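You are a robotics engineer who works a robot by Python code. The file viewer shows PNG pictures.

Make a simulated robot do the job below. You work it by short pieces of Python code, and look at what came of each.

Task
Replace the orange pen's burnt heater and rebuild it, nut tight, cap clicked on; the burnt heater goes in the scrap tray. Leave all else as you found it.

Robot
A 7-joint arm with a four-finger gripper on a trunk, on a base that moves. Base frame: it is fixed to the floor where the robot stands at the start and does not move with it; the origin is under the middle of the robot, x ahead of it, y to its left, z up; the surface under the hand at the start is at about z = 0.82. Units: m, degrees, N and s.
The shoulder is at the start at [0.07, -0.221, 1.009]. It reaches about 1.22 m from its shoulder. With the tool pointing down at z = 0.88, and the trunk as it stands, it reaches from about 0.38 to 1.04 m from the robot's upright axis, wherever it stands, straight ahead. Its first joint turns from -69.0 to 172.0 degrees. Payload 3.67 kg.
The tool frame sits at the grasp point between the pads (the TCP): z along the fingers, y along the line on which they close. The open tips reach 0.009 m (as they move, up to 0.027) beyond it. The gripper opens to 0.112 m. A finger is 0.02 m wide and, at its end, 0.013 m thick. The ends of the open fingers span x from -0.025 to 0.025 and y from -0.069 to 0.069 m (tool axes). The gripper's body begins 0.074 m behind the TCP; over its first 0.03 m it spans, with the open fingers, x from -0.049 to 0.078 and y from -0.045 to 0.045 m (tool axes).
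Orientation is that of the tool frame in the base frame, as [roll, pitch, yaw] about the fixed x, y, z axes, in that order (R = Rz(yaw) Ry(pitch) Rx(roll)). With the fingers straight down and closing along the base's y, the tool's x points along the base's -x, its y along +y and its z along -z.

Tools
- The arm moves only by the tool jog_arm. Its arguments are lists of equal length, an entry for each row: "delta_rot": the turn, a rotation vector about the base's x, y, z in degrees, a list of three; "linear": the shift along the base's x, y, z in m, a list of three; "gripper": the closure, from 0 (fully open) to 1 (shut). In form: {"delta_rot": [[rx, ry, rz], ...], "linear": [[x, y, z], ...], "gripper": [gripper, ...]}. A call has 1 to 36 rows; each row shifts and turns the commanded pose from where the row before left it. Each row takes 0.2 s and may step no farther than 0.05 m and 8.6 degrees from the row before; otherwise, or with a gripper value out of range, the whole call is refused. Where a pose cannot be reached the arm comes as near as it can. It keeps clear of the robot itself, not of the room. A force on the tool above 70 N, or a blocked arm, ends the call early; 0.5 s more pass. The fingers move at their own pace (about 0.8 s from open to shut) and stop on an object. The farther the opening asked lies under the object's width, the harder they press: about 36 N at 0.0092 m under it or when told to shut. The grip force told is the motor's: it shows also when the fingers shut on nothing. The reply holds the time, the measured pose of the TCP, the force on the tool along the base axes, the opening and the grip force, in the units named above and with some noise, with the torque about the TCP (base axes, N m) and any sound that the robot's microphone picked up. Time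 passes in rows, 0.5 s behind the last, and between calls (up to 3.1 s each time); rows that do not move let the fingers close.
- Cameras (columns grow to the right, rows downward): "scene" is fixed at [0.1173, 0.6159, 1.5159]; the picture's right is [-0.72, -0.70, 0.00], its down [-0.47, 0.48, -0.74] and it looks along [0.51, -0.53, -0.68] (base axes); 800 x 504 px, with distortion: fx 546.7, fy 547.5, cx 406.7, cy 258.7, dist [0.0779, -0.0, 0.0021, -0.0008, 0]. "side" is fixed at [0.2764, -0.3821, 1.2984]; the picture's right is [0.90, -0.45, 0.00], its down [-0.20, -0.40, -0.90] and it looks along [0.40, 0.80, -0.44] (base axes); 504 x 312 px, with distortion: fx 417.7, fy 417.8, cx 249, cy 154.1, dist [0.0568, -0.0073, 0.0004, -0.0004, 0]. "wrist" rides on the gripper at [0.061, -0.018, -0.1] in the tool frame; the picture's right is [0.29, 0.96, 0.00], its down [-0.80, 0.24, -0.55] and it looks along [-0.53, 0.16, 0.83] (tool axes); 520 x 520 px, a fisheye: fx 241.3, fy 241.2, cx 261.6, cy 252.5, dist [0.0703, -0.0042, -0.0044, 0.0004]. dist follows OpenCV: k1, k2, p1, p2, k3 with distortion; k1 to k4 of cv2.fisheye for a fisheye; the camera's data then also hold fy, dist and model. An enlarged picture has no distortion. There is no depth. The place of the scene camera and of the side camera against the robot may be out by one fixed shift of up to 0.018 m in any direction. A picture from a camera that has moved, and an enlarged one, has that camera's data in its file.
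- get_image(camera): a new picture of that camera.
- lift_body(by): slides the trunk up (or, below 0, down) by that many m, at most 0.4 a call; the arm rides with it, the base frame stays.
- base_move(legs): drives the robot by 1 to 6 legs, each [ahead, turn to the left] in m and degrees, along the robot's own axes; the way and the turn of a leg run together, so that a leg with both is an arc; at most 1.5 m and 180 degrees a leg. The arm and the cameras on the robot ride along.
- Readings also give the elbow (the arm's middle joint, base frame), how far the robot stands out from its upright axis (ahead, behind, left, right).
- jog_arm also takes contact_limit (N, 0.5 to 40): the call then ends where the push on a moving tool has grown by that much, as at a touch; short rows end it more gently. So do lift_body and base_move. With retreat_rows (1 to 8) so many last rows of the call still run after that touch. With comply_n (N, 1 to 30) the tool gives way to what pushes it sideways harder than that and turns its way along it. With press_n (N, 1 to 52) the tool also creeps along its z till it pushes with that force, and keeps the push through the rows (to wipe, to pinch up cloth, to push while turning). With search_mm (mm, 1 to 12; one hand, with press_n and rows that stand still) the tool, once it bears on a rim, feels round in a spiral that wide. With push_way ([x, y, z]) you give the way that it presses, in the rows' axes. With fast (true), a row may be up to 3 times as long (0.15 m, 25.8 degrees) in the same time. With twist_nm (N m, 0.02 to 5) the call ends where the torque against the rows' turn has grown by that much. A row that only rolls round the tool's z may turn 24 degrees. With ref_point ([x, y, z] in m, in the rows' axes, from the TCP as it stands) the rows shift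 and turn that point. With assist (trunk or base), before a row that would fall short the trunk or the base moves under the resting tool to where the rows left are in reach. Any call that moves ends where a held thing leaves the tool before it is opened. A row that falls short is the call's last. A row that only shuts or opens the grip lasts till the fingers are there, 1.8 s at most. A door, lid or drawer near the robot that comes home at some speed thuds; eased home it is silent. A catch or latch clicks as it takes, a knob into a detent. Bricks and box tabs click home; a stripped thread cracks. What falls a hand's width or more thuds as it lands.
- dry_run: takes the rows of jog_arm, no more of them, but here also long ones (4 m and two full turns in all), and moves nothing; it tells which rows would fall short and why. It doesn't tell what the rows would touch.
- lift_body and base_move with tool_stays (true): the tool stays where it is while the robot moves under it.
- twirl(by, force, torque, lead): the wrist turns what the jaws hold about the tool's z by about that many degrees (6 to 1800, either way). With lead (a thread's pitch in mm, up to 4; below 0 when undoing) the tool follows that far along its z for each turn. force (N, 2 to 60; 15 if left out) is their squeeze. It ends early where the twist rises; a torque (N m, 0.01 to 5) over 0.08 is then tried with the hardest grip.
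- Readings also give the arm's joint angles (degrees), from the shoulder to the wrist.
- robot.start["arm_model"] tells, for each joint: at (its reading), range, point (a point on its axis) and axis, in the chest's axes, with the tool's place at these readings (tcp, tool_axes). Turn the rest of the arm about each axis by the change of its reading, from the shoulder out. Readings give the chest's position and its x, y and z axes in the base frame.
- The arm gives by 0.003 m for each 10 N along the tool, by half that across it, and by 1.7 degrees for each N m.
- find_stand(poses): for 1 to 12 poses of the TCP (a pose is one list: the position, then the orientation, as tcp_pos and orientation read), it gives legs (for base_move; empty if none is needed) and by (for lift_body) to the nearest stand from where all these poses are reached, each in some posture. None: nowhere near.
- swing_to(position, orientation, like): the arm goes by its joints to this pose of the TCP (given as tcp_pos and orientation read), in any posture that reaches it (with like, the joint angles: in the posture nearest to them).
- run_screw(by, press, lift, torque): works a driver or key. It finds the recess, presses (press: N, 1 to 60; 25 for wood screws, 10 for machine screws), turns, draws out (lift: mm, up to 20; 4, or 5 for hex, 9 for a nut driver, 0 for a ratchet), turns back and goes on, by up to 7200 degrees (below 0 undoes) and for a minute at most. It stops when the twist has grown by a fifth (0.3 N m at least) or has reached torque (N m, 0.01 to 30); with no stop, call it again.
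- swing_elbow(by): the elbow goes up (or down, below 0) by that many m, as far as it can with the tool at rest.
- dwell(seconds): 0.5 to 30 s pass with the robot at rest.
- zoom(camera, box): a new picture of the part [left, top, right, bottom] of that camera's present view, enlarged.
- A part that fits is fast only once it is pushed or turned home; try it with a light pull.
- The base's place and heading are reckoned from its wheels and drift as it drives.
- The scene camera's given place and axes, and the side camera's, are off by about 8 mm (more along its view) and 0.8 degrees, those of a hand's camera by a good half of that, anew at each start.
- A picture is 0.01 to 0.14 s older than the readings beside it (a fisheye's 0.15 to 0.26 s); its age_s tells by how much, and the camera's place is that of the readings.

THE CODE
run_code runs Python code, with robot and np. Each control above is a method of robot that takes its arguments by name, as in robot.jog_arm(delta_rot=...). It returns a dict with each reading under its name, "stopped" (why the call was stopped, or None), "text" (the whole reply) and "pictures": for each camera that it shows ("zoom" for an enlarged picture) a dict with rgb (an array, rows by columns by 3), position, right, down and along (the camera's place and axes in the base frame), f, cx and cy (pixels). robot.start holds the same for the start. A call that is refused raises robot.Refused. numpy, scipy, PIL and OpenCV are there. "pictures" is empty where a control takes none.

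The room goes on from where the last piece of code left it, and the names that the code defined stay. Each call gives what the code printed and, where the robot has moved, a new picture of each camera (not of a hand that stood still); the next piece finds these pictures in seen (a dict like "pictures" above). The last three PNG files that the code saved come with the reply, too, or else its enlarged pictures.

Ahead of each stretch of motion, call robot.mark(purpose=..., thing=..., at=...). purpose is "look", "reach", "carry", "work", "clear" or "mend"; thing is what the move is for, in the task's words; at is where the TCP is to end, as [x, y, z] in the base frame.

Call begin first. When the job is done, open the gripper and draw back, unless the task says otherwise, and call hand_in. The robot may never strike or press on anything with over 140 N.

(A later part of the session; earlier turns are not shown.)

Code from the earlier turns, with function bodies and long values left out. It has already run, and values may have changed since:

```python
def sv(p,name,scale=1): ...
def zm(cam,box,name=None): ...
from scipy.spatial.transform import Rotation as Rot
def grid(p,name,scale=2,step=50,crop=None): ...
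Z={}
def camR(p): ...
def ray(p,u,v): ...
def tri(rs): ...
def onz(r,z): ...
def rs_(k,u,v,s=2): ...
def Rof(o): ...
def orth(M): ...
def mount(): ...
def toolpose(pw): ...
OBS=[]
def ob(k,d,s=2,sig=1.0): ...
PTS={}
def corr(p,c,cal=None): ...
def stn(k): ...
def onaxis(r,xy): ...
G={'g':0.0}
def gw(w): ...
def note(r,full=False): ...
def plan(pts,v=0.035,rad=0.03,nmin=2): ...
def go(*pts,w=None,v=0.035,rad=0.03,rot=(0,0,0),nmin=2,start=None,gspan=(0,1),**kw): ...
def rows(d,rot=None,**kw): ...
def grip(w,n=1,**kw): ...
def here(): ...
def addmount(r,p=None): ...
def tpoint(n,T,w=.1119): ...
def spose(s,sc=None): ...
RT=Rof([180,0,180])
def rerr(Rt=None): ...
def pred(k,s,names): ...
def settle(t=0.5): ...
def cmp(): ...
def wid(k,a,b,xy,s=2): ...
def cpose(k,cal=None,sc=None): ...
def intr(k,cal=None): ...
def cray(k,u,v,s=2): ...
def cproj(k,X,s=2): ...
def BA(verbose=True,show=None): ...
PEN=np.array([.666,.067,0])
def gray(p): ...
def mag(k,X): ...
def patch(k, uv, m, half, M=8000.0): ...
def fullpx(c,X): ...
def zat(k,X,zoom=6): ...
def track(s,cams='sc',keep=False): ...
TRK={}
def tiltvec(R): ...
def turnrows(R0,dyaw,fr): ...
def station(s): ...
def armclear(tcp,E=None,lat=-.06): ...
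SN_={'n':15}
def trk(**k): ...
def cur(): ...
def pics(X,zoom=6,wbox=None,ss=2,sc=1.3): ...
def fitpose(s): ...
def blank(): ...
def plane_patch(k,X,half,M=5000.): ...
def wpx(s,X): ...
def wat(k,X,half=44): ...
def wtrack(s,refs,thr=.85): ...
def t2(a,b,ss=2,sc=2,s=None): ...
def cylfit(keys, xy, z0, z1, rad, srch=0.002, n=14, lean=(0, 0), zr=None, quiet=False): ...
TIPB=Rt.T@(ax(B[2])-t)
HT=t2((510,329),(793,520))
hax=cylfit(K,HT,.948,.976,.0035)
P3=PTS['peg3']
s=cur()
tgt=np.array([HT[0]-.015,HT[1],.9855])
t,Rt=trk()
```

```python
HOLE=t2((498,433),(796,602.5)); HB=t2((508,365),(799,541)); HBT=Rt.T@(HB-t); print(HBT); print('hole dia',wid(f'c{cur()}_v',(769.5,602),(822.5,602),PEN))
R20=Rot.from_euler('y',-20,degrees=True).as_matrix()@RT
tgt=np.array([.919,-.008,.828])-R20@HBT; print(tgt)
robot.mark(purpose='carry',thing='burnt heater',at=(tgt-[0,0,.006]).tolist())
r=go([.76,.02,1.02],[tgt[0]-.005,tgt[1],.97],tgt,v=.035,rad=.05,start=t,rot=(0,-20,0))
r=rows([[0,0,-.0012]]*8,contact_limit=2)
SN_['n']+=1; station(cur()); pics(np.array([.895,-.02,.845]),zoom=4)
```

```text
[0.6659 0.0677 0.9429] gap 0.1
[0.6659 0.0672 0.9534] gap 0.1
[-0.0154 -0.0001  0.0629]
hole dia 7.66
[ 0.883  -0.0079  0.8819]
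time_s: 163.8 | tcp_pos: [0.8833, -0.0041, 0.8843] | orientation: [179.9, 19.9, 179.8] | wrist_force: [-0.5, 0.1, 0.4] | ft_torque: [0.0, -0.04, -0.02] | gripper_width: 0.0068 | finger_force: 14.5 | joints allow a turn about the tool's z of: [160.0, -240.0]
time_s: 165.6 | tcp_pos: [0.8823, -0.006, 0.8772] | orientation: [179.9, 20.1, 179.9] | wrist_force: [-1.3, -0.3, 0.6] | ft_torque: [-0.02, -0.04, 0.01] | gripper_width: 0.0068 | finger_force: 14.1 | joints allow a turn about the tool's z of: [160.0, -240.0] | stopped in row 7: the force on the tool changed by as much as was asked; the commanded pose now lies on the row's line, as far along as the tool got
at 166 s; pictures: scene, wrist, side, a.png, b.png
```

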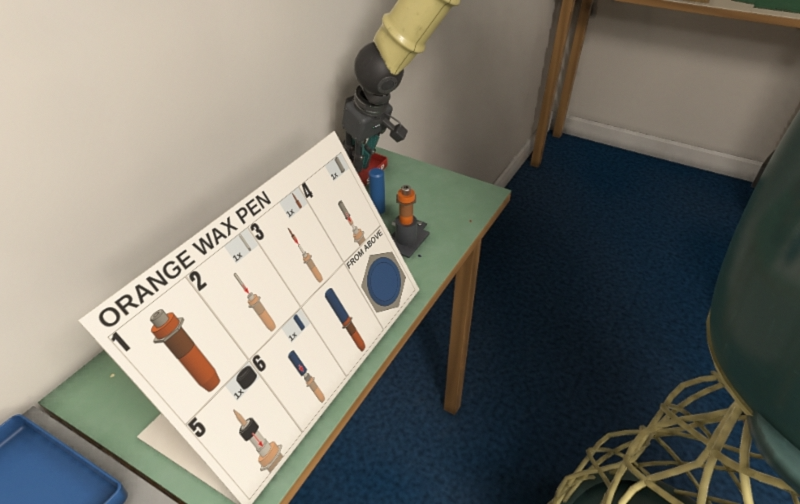

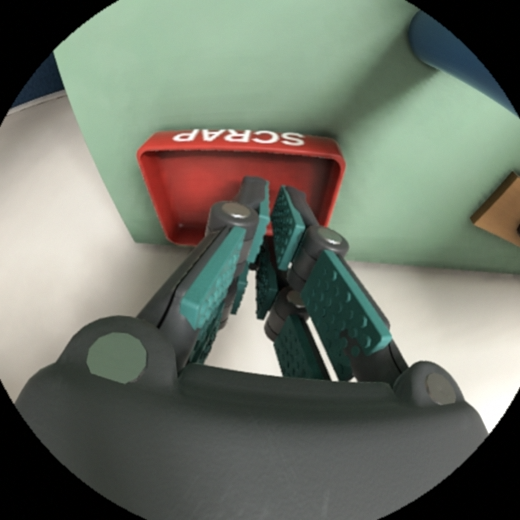

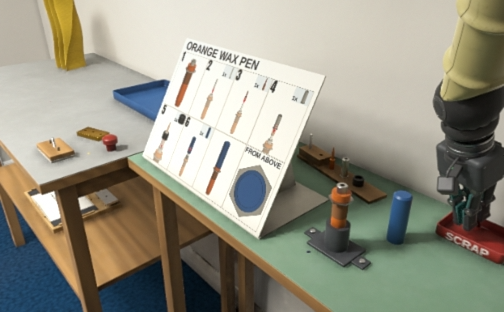

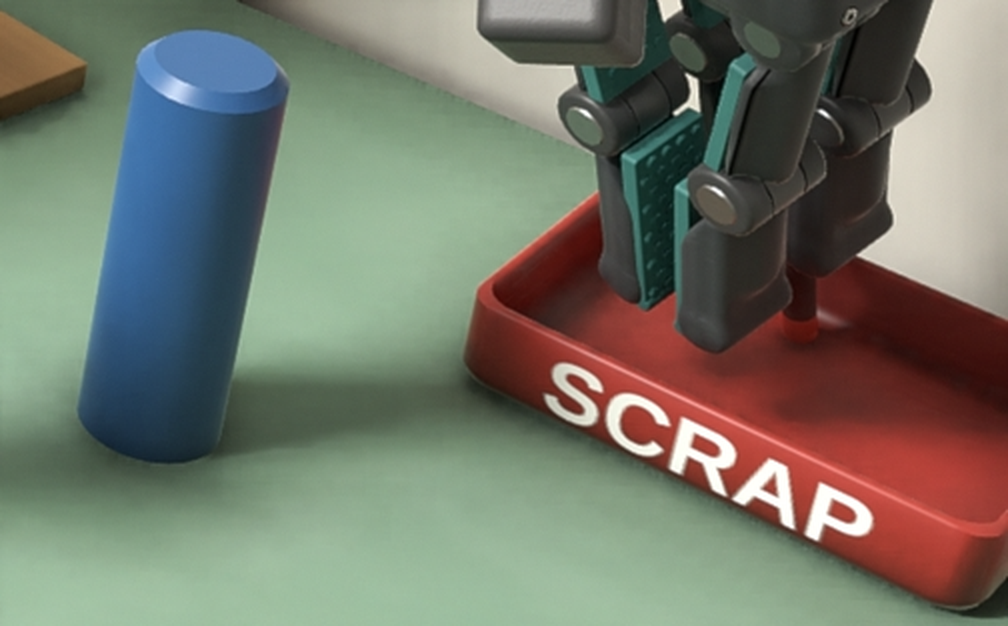

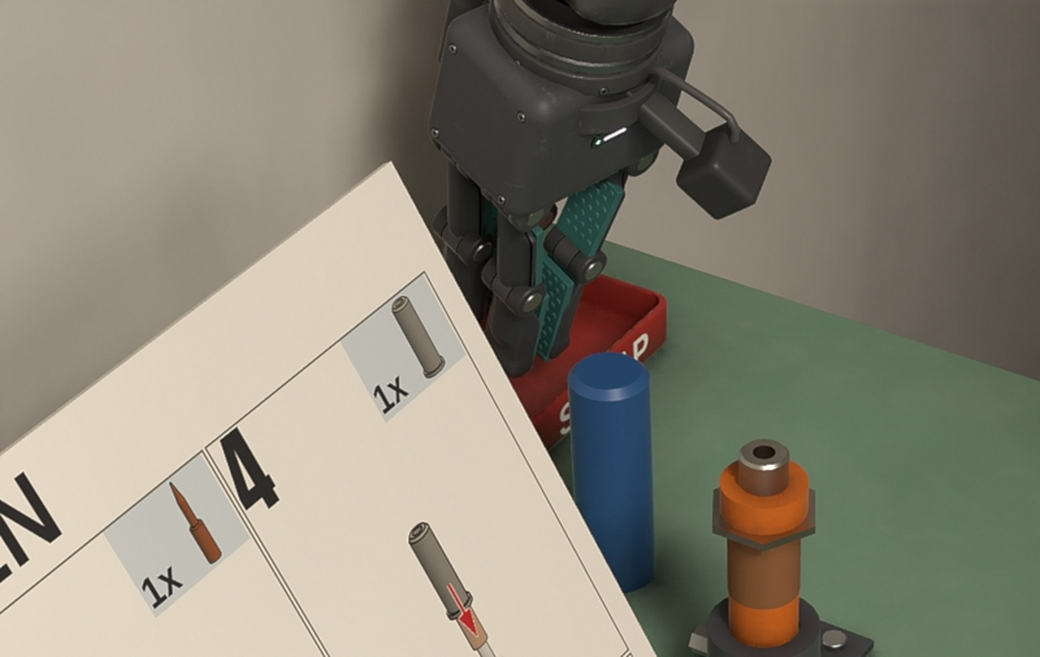

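```python
BA(verbose=False); PEN[:2]=PTS['point'][:2]; print({n:PTS[n] for n in ('point','peg1','peg2','peg3','heatTop','hole2','blkB')})
s=cur(); zat(f's{s}_rack',PTS['peg3']+[0,-.02,.015]); zat(f's{s}_stub',PEN+[0,0,.94]); zat(f'c{s}_stub',PEN+[0,0,.94]); S_FREE=s
robot.mark(purpose='clear',thing='burnt heater',at=[.865,0,.96])
r=grip(.020,n=2)
H=PTS['heatTop']; tgt=np.array([H[0]-.015,H[1],H[2]+.0085])
robot.mark(purpose='reach',thing='spare heater',at=tgt.tolist())
d=plan([here()[0],[.865,0,.96],[.83,.12,.99],[.815,.27,.96],[tgt[0],tgt[1],.95],tgt],v=.035,rad=.03)
fr=np.zeros(len(d)); fr[1:7]=[.5,1,1,1,1,.5]; rot=np.outer(fr/fr.sum(),[0,20,0]); print((here()[0]+np.cumsum(d,0))[:8])
r=rows(d,rot); print(r['elbow'],armclear(r['tcp_pos'],np.array(r['elbow']))); note(robot.dwell(seconds=.5))
t,Rt=trk(); s=cur(); print('heater in tool',Rt.T@(H-t))
Z[f'w{s}_v']=zm('wrist',[208,195,296,283]); sv(Z[f'w{s}_v'],'a.png',1.5); pred(f'w{s}_v',1.5,['heatTop','hole2'])
zat(f's{s}_tray',np.array([.895,-.02,.83])); sv(Z[f's{s}_tray'],'b.png',1.5); sv(Z[f's{S_FREE}_rack'],'c.png',2)
```

```text
{'point': array([0.666 , 0.0676, 1.0131]), 'peg1': array([0.8248, 0.2053, 0.8386]), 'peg2': array([0.8223, 0.2453, 0.8388]), 'peg3': array([0.8199, 0.2855, 0.8386]), 'heatTop': array([0.815 , 0.3653, 0.882 ]), 'hole2': array([0.815 , 0.3653, 0.8448]), 'blkB': array([0.799, 0.307, 0.827])}
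time_s: 166.3 | tcp_pos: [0.8819, -0.0056, 0.8775] | orientation: [179.9, 20.1, 179.9] | wrist_force: [-1.2, 0.7, 0.8] | mean force: [-0.12, 0.01, 0.08] | ft_torque: [-0.01, 0.03, 0.0] | gripper_width: 0.02 | finger_force: 0.0 | joints allow a turn about the tool's z of: [160.0, -240.0]
[[ 0.8797 -0.0049  0.8885]
 [ 0.8752 -0.0034  0.9104]
 [ 0.8681  0.0004  0.943 ]
 [ 0.8586  0.0222  0.9652]
 [ 0.8494  0.0535  0.9734]
 [ 0.8402  0.0849  0.9812]
 [ 0.832   0.117   0.9867]
 [ 0.827   0.1501  0.984 ]]
time_s: 170.3 | tcp_pos: [0.7984, 0.3646, 0.8905] | orientation: [180.0, 0.1, 179.8] | wrist_force: [-0.3, 0.5, -0.4] | ft_torque: [0.02, -0.01, -0.01] | gripper_width: 0.02 | finger_force: 0.0 | joints allow a turn about the tool's z of: [10.0, -230.0]
[0.5378, 0.0061, 1.3011] 0.046
time_s: 170.8 | tcp_pos: [0.7984, 0.3645, 0.8906] | orientation: [180.0, 0.1, 179.8] | wrist_force: [0.9, -0.6, 0.3] | mean force: [-0.15, 0.62, 0.15] | ft_torque: [0.03, 0.0, -0.02] | gripper_width: 0.02 | finger_force: 0.0
[33] n=3 rms=0.33 true [0.7965 0.3664 0.8926] tool z [ 0.0019 -0.0014 -1.    ] yaw -0.30 | -reading [-1.9  1.9  2. ] -cam [-2.9  3.3  1.4]
heater in tool [-0.0184 -0.001   0.0106]
w33_v {'heatTop': [373.8, 643.4], 'hole2': [390.1, 354.9]}
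at 171 s; pictures: scene, wrist, side, a.png, b.png, c.png
```

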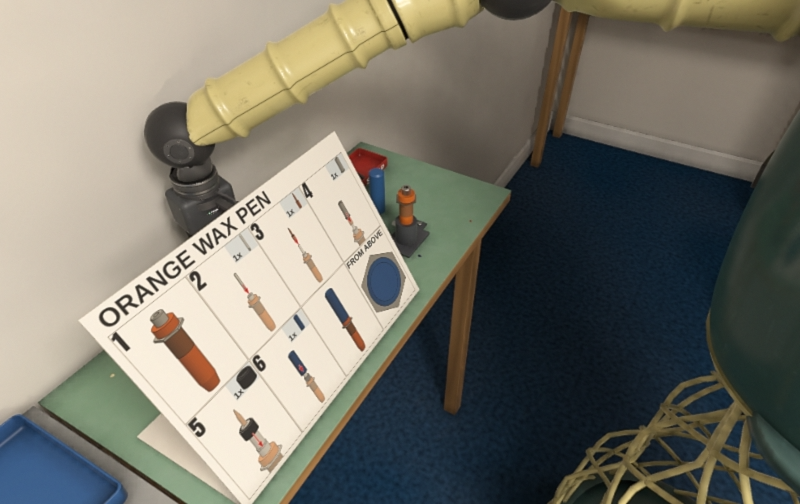

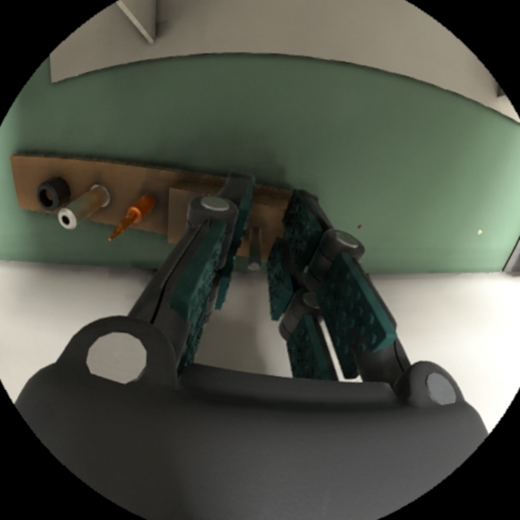

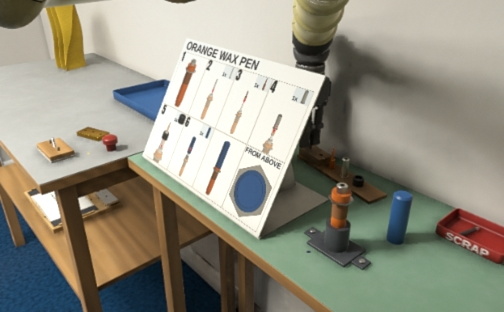

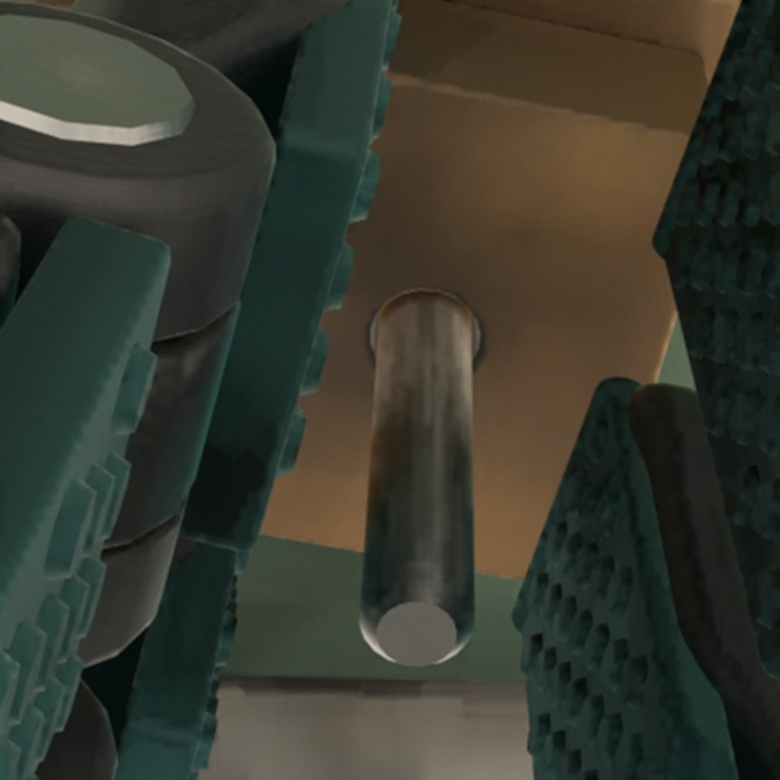

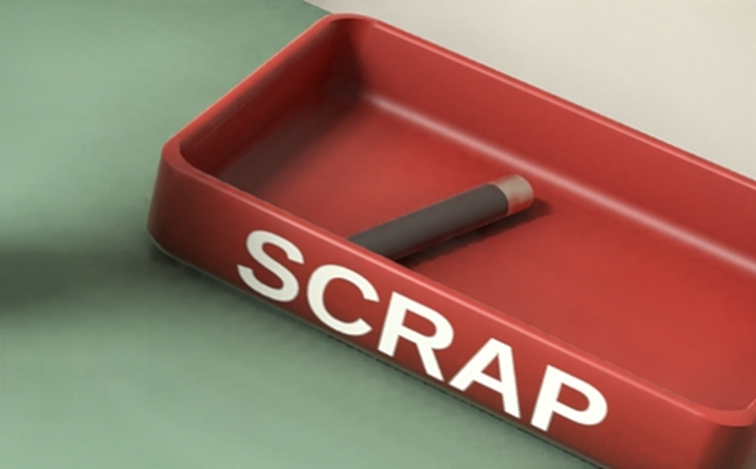

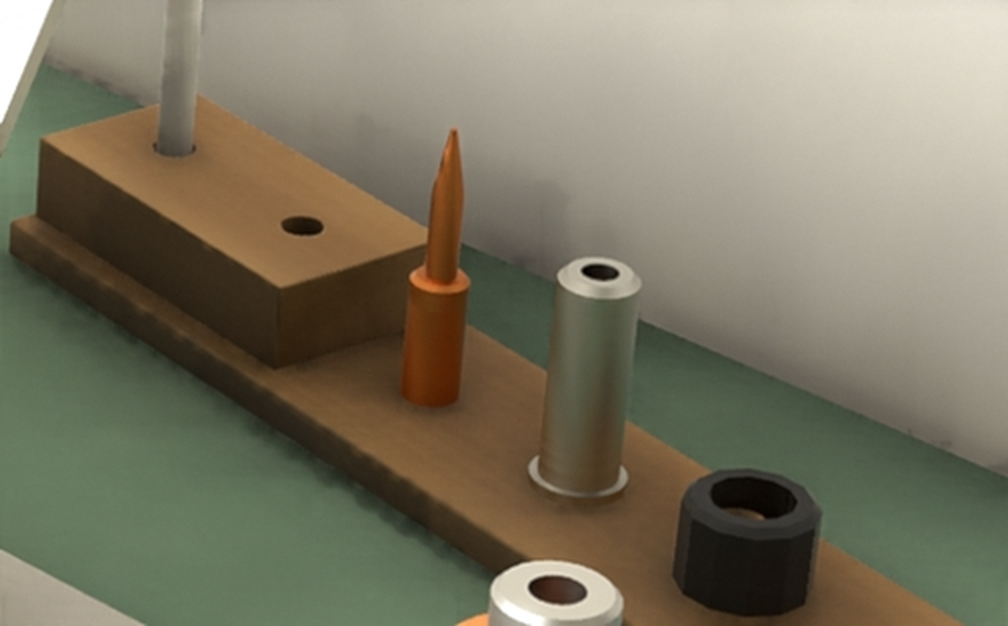

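```python
TRK[s]=[]; ob(f'w{s}_v',{'heatTop':(417,634),'hole2':(426,338)},s=1.5); t,Rt=fitpose(s); q=Rt.T@(H-t); print('heater in tool',q)
d=H-t-Rt@[-.015,0,.0085]; print(d)
assert np.abs(d).max()<.003
G['g']=gw(.013); r=rows([d*.4,d*.4]); note(robot.dwell(seconds=.5))
SN_['n']+=1; s=cur(); station(s); Z[f'w{s}_v']=zm('wrist',[208,195,296,283]); sv(Z[f'w{s}_v'],'a.png',1.5); t,Rt=spose(s); print(cproj(f'w{s}_v',t+Rt@[-.015,0,.0085],1.5))
```

```text
[33] n=2 rms=0.75 true [0.7997 0.3644 0.8901] tool z [ 0.0025 -0.0008 -1.    ] yaw -0.21 | -reading [ 1.3 -0.1 -0.5] -cam [ 0.4  1.3 -1.1]
heater in tool [-0.0152  0.0009  0.0082]
[0.0002 0.0009 0.0003]
time_s: 171.8 | tcp_pos: [0.7998, 0.3657, 0.8895] | orientation: [180.0, 0.0, 179.8] | wrist_force: [1.1, 0.1, 0.1] | ft_torque: [-0.01, 0.0, 0.01] | gripper_width: 0.013 | finger_force: 0.1 | joints allow a turn about the tool's z of: [110.0, -230.0]
time_s: 172.3 | tcp_pos: [0.7998, 0.3658, 0.8895] | orientation: [180.0, 0.1, 179.8] | wrist_force: [-0.9, 0.4, 0.4] | mean force: [-0.02, 0.04, -0.24] | ft_torque: [-0.05, 0.02, 0.0] | gripper_width: 0.013 | finger_force: 0.0
[403.8787 624.0184]
at 172 s; pictures: scene, wrist, side, a.png
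```

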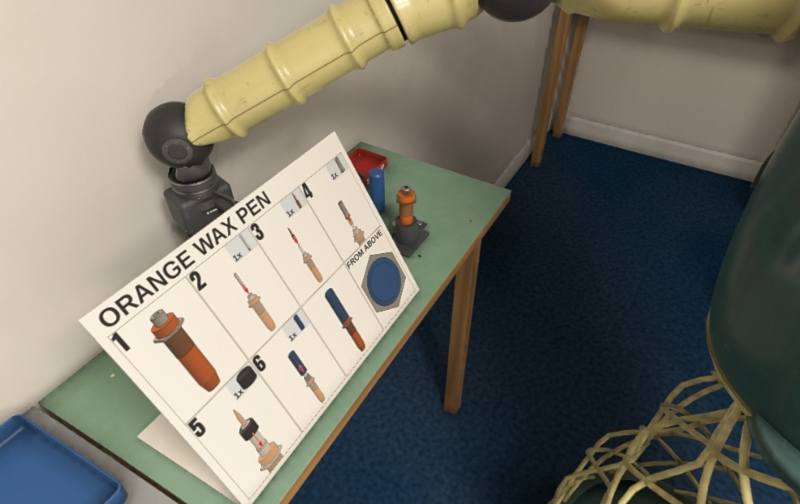

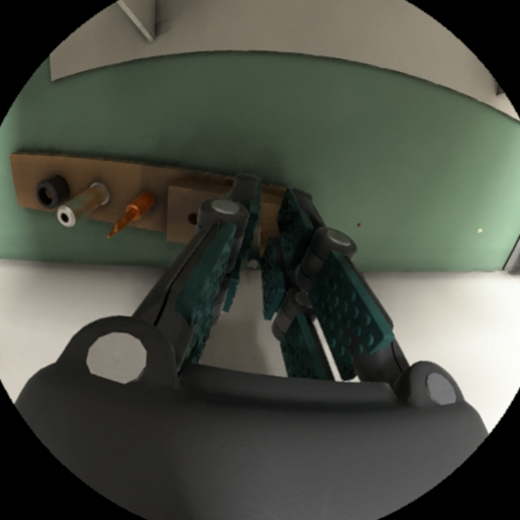

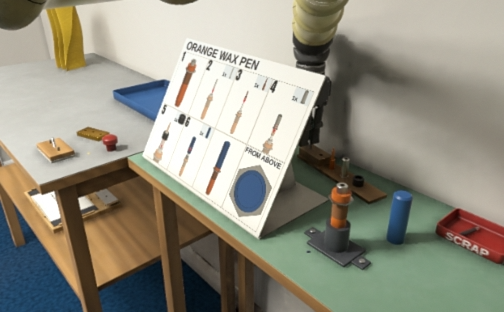

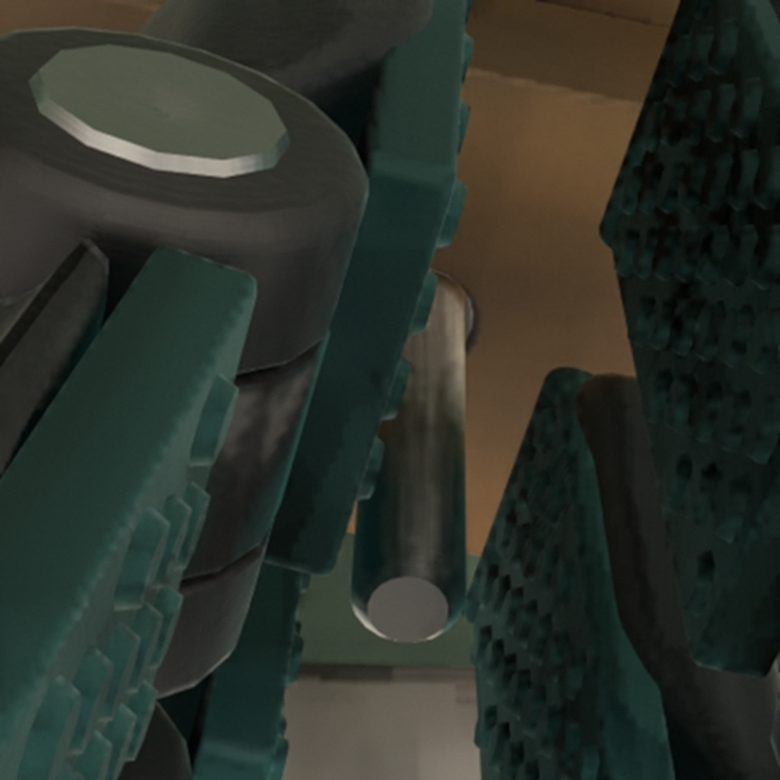

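```python
ob(f'w{s}_v',{'heatTop':(408,609)},s=1.5); t,Rt=fitpose(s); q=Rt.T@(H-t); print(q)
r=grip(.002,n=2)
assert .005<r['gripper_width']<.009
tgt=HOLE-RT@[q[0],0,q[2]+.055]+[0,0,.005]
robot.mark(purpose='carry',thing='spare heater',at=(tgt-[0,0,.025]).tolist())
d0=np.array([[0,0,z] for z in (.002,.004,.005,.006,.008)]); s0=t+d0.sum(0)
d=np.vstack([d0,plan([s0,s0+[0,0,.06],[.822,.2,1.0],[.81,.07,1.04],[tgt[0],tgt[1],1.045],tgt],v=.035,rad=.03)])
r=rows(d,np.outer(np.r_[np.zeros(8),np.ones(5)/5,np.zeros(len(d)-13)],[0,.1,.1])); note(robot.dwell(seconds=.5))
t,Rt=trk(); pics(PEN+[0,0,.955],sc=2)
```

```text
[34] n=1 rms=0.09 true [0.801  0.3653 0.8905] tool z [ 0.0021  0.0005 -1.    ] yaw -0.21 | -reading [ 1.2 -0.5  1. ] -cam [0.9 0.9 0.3]
[-0.0139 -0.      0.0086]
time_s: 173.1 | tcp_pos: [0.8017, 0.3662, 0.8916] | orientation: [180.0, 0.1, 179.8] | wrist_force: [0.4, 0.2, 0.3] | mean force: [-0.03, 0.24, 0.25] | ft_torque: [-0.01, 0.0, -0.02] | gripper_width: 0.0075 | finger_force: 36.3 | joints allow a turn about the tool's z of: [110.0, -230.0]
time_s: 178.3 | tcp_pos: [0.6521, 0.0672, 1.0129] | orientation: [-179.9, -0.1, -179.8] | wrist_force: [-1.2, 1.2, 0.9] | ft_torque: [-0.02, -0.02, 0.03] | gripper_width: 0.0075 | finger_force: 35.5 | joints allow a turn about the tool's z of: [140.0, -250.0]
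time_s: 178.8 | tcp_pos: [0.6522, 0.0674, 1.0129] | orientation: [-179.9, -0.1, -179.8] | wrist_force: [0.8, 0.1, 0.7] | mean force: [0.24, 0.11, -0.07] | ft_torque: [-0.02, -0.03, -0.01] | gripper_width: 0.0075 | finger_force: 35.2
[35] n=8 rms=0.41 true [0.6511 0.0672 1.0124] tool z [-0.0017 -0.0012 -1.    ] yaw 0.19 | -reading [-1.1 -0.2 -0.5] -cam [ 0.2 -0.3  0. ]
at 179 s; pictures: scene, wrist, side, a.png, b.png
```

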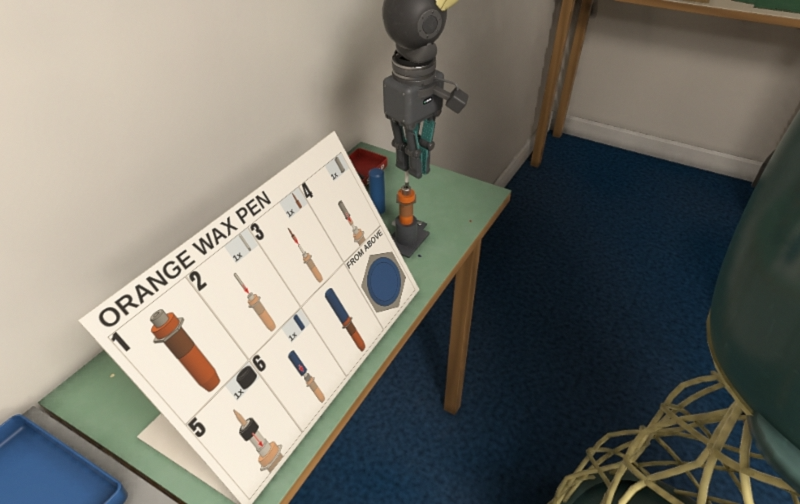

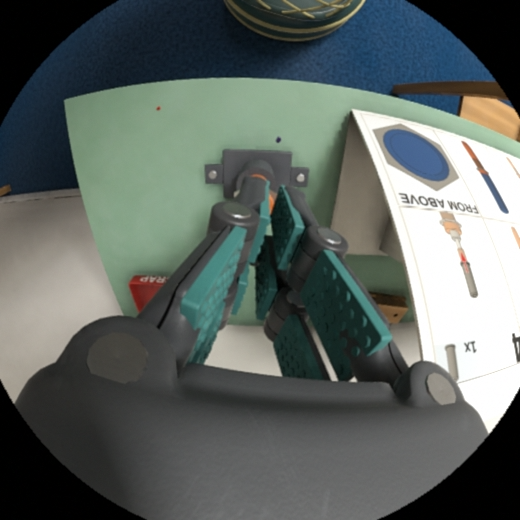

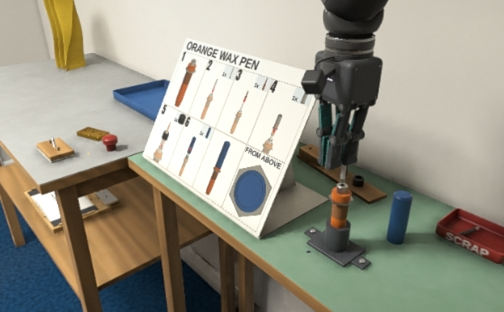

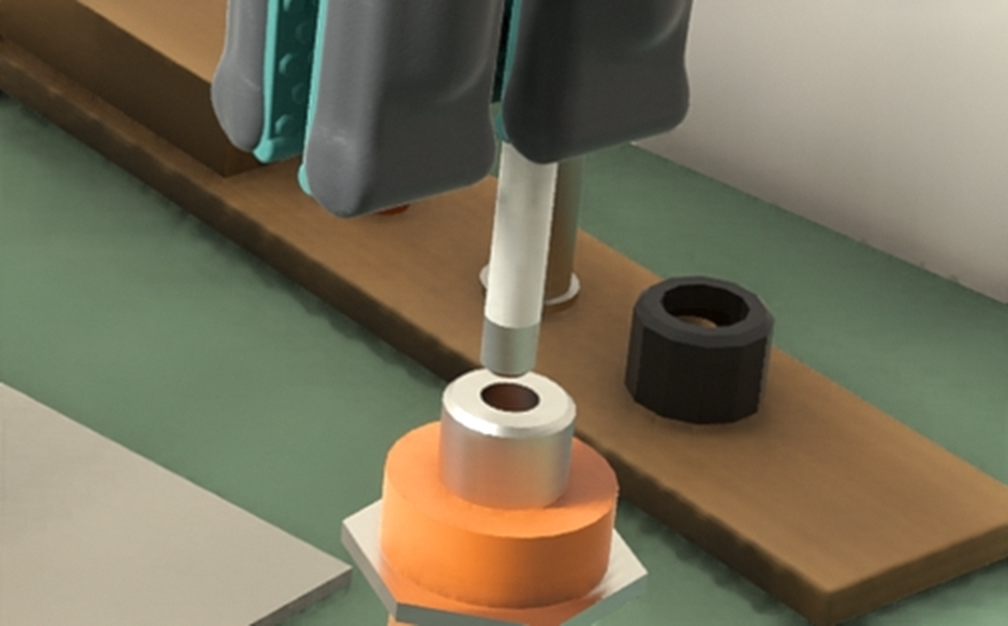

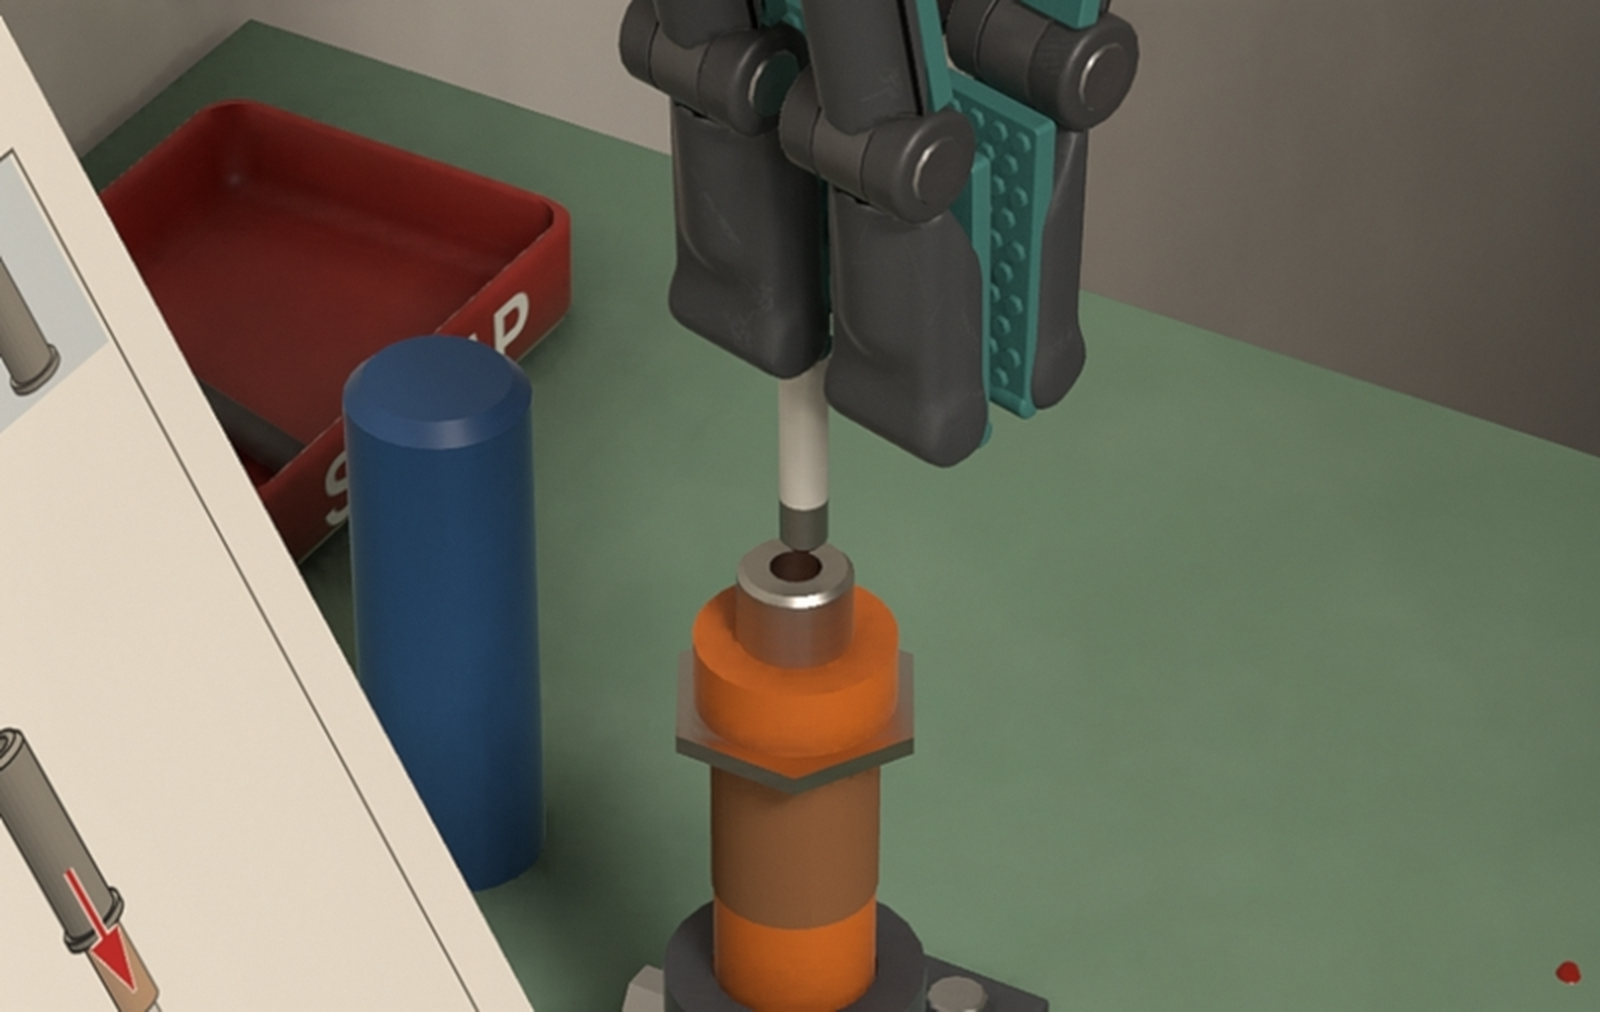

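```python
def KK(): return [f's{cur()}_v',f'c{cur()}_v']
HOLE=t2((510,397),(796,566.5)); B=t2((507,368),(804,541)); ax=cylfit(KK(),B,B[2]+.003,B[2]+.026,.0035,srch=.001); NHB=Rt.T@(ax(B[2])-t); print(NHB)
d=HOLE+[0,0,.0012]-ax(B[2]); print(d*1000)
r=rows([d*.6,d*.4]); note(robot.dwell(seconds=.5)); t,Rt=trk(); pics(PEN+[0,0,.955],ss=1,sc=.7)
B=t+Rt@NHB; ax=cylfit(KK(),B,B[2]+.006,B[2]+.026,.0035,srch=.001); print((ax(B[2])-HOLE)*1000,(B-HOLE)*1000)
```

```text
[0.666  0.0677 0.9429] gap 0.1
[0.6647 0.0674 0.9479] gap 0.1
axis at z=0.9624 [0.6648 0.0674] lean [0.0076 0.0084] dia 7.11 inliers 24 / 28
[-0.0137  0.0001  0.0644]
[ 1.2796  0.4101 -3.7546]
time_s: 179.7 | tcp_pos: [0.6518, 0.0686, 1.0088] | orientation: [-179.9, -0.1, -179.8] | wrist_force: [-0.5, 0.2, 0.1] | ft_torque: [0.01, -0.01, -0.01] | gripper_width: 0.0075 | finger_force: 35.2 | joints allow a turn about the tool's z of: [140.0, -250.0]
time_s: 180.2 | tcp_pos: [0.6517, 0.0686, 1.0087] | orientation: [-179.9, -0.1, -179.8] | wrist_force: [-0.7, -0.7, -0.1] | mean force: [0.04, 0.15, 0.28] | ft_torque: [0.0, 0.0, 0.0] | gripper_width: 0.0075 | finger_force: 35.6
[36] n=8 rms=0.53 true [0.6527 0.0688 1.0082] tool z [-0.0011 -0.0013 -1.    ] yaw 0.15 | -reading [ 1.   0.2 -0.5] -cam [ 1.1 -0.3  1. ]
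axis at z=0.9597 [0.6662 0.0689] lean [-0.0051 -0.0005] dia 7.06 inliers 23 / 28
[0.3549 1.1855 0.7537] [0.3569 1.1302 0.7537]
at 180 s; pictures: scene, wrist, side, a.png, b.png
```

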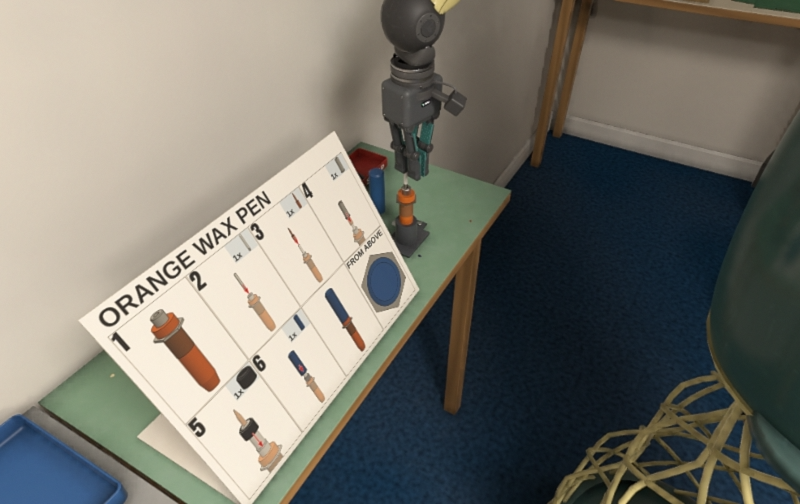

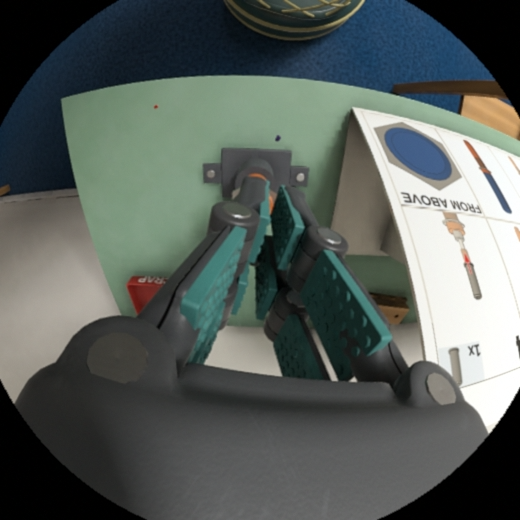

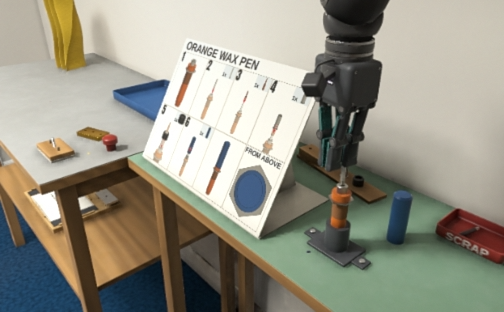

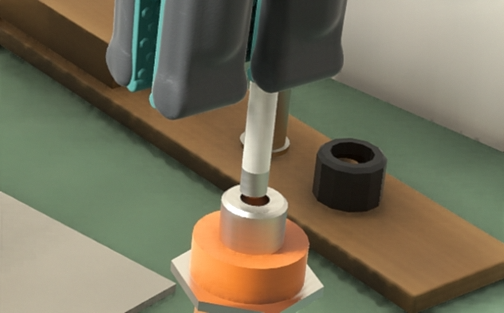

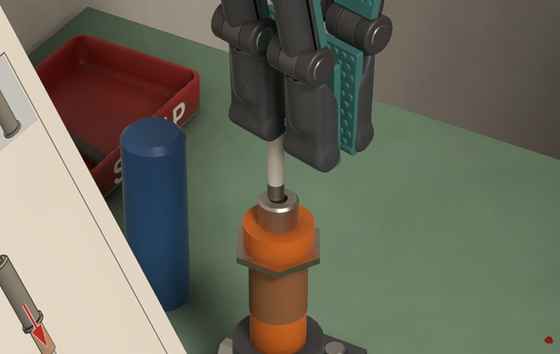

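```python
r=rows([[-.0002,-.0006,0]]+[[0,0,-.0008]]*4+[[0,0,-.0015]]*10+[[0,0,-.001]]*5,contact_limit=4)
t,Rt=trk(); B=t+Rt@NHB; print((B-HOLE)*1000); pics(PEN+[0,0,.955],ss=1.5,sc=1)
```

```text
time_s: 181.9 | tcp_pos: [0.6535, 0.0674, 1.0059] | orientation: [-179.9, -0.2, -179.8] | wrist_force: [-1.3, 0.0, 0.5] | ft_torque: [-0.04, 0.04, -0.01] | gripper_width: 0.0075 | finger_force: 35.3 | joints allow a turn about the tool's z of: [140.0, -250.0] | stopped in row 6: the force on the tool changed by as much as was asked; the commanded pose now lies on the row's line, as far along as the tool got
[37] n=8 rms=0.48 true [0.6529 0.0676 1.0063] tool z [-0.0028 -0.0013 -1.    ] yaw 0.27 | -reading [-0.6  0.2  0.4] -cam [ 0.6  0.4 -0.3]
[ 0.4949 -0.0642 -1.1401]
at 182 s; pictures: scene, wrist, side, a.png, b.png
```

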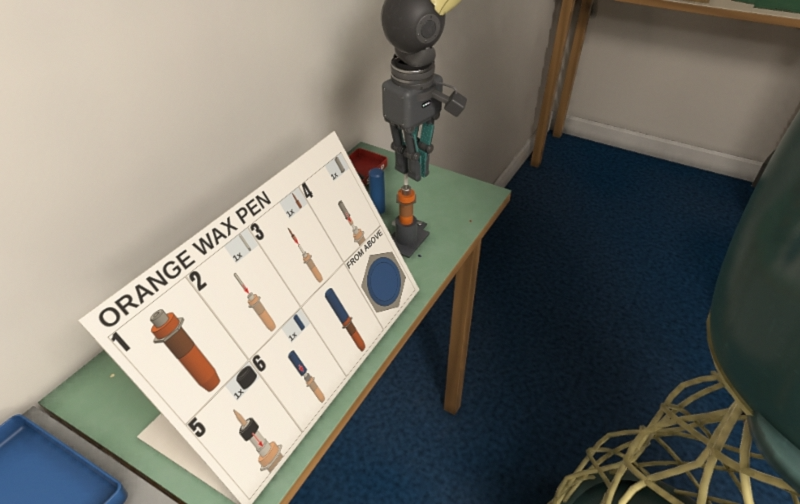

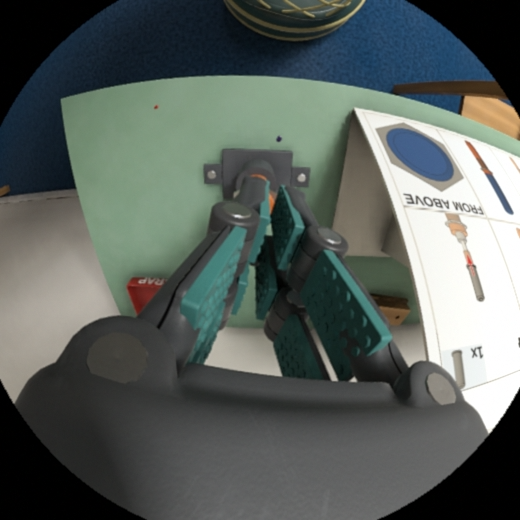

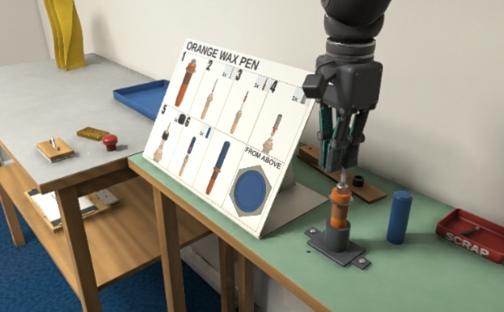

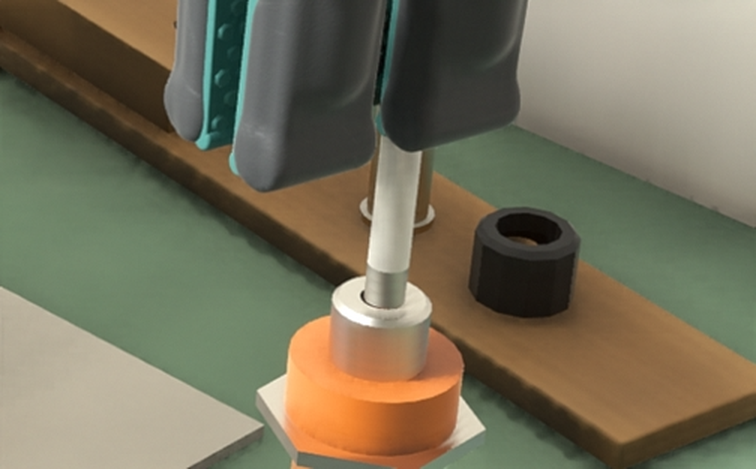

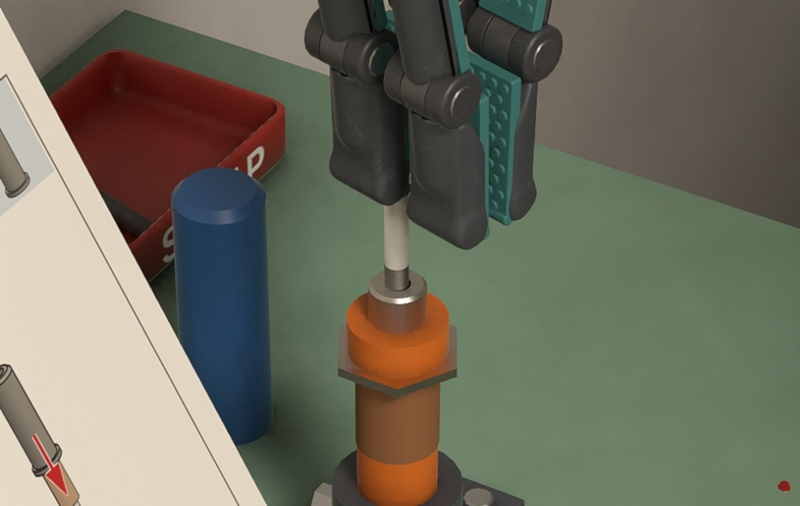

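```python
r=rows([[-.0006,.0001,0]]+[[0,0,-.001]]*2+[[0,0,-.0015]]*10+[[0,0,-.001]]*6,contact_limit=6)
t,Rt=trk(); B=t+Rt@NHB; print((B-HOLE)*1000); pics(PEN+[0,0,.955],ss=1.5,sc=1)
```

```text
time_s: 186.3 | tcp_pos: [0.6528, 0.0681, 0.9869] | orientation: [-179.9, -0.1, -179.8] | wrist_force: [-0.4, 0.2, 0.9] | ft_torque: [0.04, -0.01, -0.01] | gripper_width: 0.0075 | finger_force: 35.6 | joints allow a turn about the tool's z of: [140.0, -250.0] | stopped in row 19: the force on the tool changed by as much as was asked; the commanded pose now lies on the row's line, as far along as the tool got
[38] n=8 rms=0.45 true [0.6524 0.0676 0.9873] tool z [-0.0012 -0.0012 -1.    ] yaw 0.19 | -reading [-0.4 -0.5  0.4] -cam [1.5 1.2 0.1]
[  0.0706   0.0161 -20.0687]
at 186 s; pictures: scene, wrist, side, a.png, b.png
```

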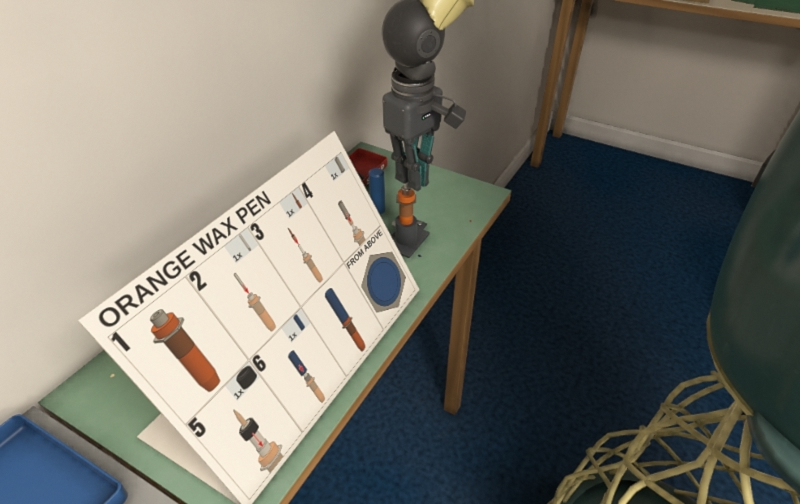

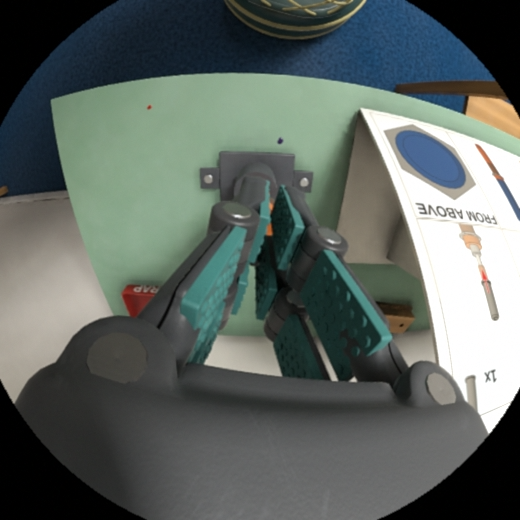

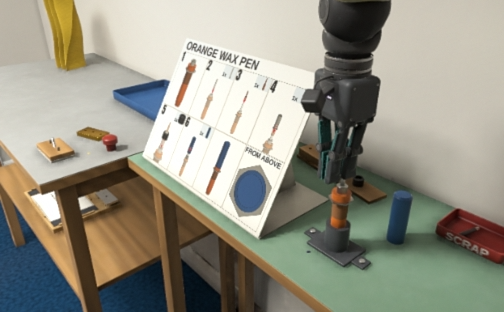

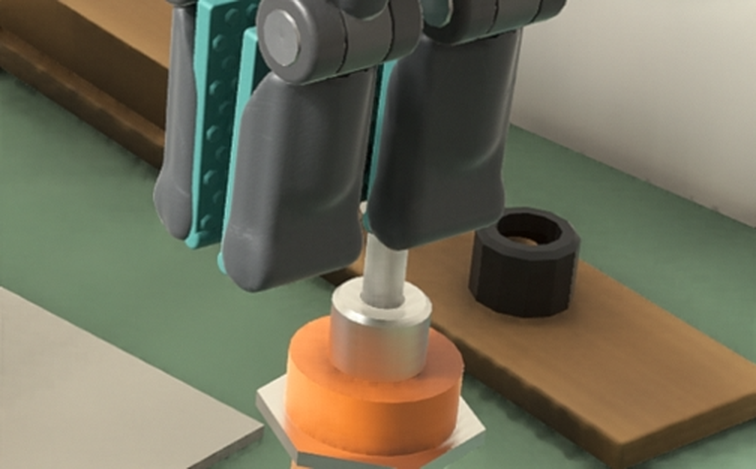

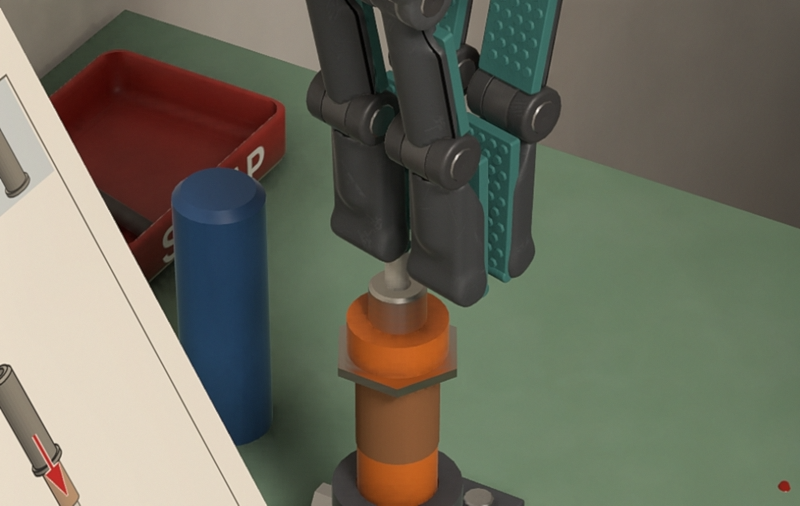

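```python
TS,e=tri([cray('w28_tip',413,508,1.5),cray(f's{S_FREE}_rack',440,277)]); print(TS,e)
robot.mark(purpose='clear',thing='spare heater',at=[t[0],t[1],1.03])
r=grip(.020,n=2)
tgt=np.array([TS[0]-.015,TS[1],.8795])
robot.mark(purpose='reach',thing='tip',at=tgt.tolist())
r=go(t+[0,0,.05],[.82,.075,1.03],[.82,.2,.98],[tgt[0],tgt[1],.95],tgt,v=.04,rad=.03,start=t); note(robot.dwell(seconds=.5))
t,Rt=trk(); s=cur(); print('tip in tool',Rt.T@(TS-t))
pics(PEN+[0,0,.965],ss=1.5,sc=1); hax=cylfit(KK(),HOLE,.948,.974,.0035,srch=.0015)
Z[f'w{s}_v']=zm('wrist',[208,190,296,278]); sv(Z[f'w{s}_v'],'c.png',1.5); print(cproj(f'w{s}_v',TS,1.5))
```

```text
[0.8198 0.2863 0.8516] [np.float64(0.4), np.float64(0.4)]
time_s: 187.0 | tcp_pos: [0.653, 0.0679, 0.9866] | orientation: [-179.9, -0.1, -179.8] | wrist_force: [0.0, 0.2, 0.4] | mean force: [-0.01, -0.01, 0.35] | ft_torque: [-0.03, 0.01, 0.02] | gripper_width: 0.0199 | finger_force: 0.0 | joints allow a turn about the tool's z of: [140.0, -250.0]
time_s: 190.5 | tcp_pos: [0.8038, 0.2872, 0.8809] | orientation: [-179.9, -0.1, -179.8] | wrist_force: [-0.9, 0.1, 0.4] | ft_torque: [0.01, -0.03, -0.01] | gripper_width: 0.0199 | finger_force: 0.0 | joints allow a turn about the tool's z of: [110.0, -230.0]
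time_s: 191.0 | tcp_pos: [0.8039, 0.287, 0.8811] | orientation: [-179.9, -0.1, -179.8] | wrist_force: [0.2, 0.1, 0.0] | mean force: [0.19, 0.23, -0.31] | ft_torque: [0.02, 0.02, 0.0] | gripper_width: 0.0199 | finger_force: 0.1
[39] n=4 rms=0.39 true [0.8052 0.2871 0.8788] tool z [-0.0009 -0.0014 -1.    ] yaw 0.13 | -reading [ 1.3  0.1 -2.3] -cam [-0.6  0.4  0.6]
tip in tool [-0.0146 -0.0008  0.0272]
axis at z=0.9610 [0.6661 0.0678] lean [0.0048 0.0029] dia 7.04 inliers 28 / 28
[399.3709 498.9433]
at 191 s; pictures: scene, wrist, side, a.png, b.png, c.png
```

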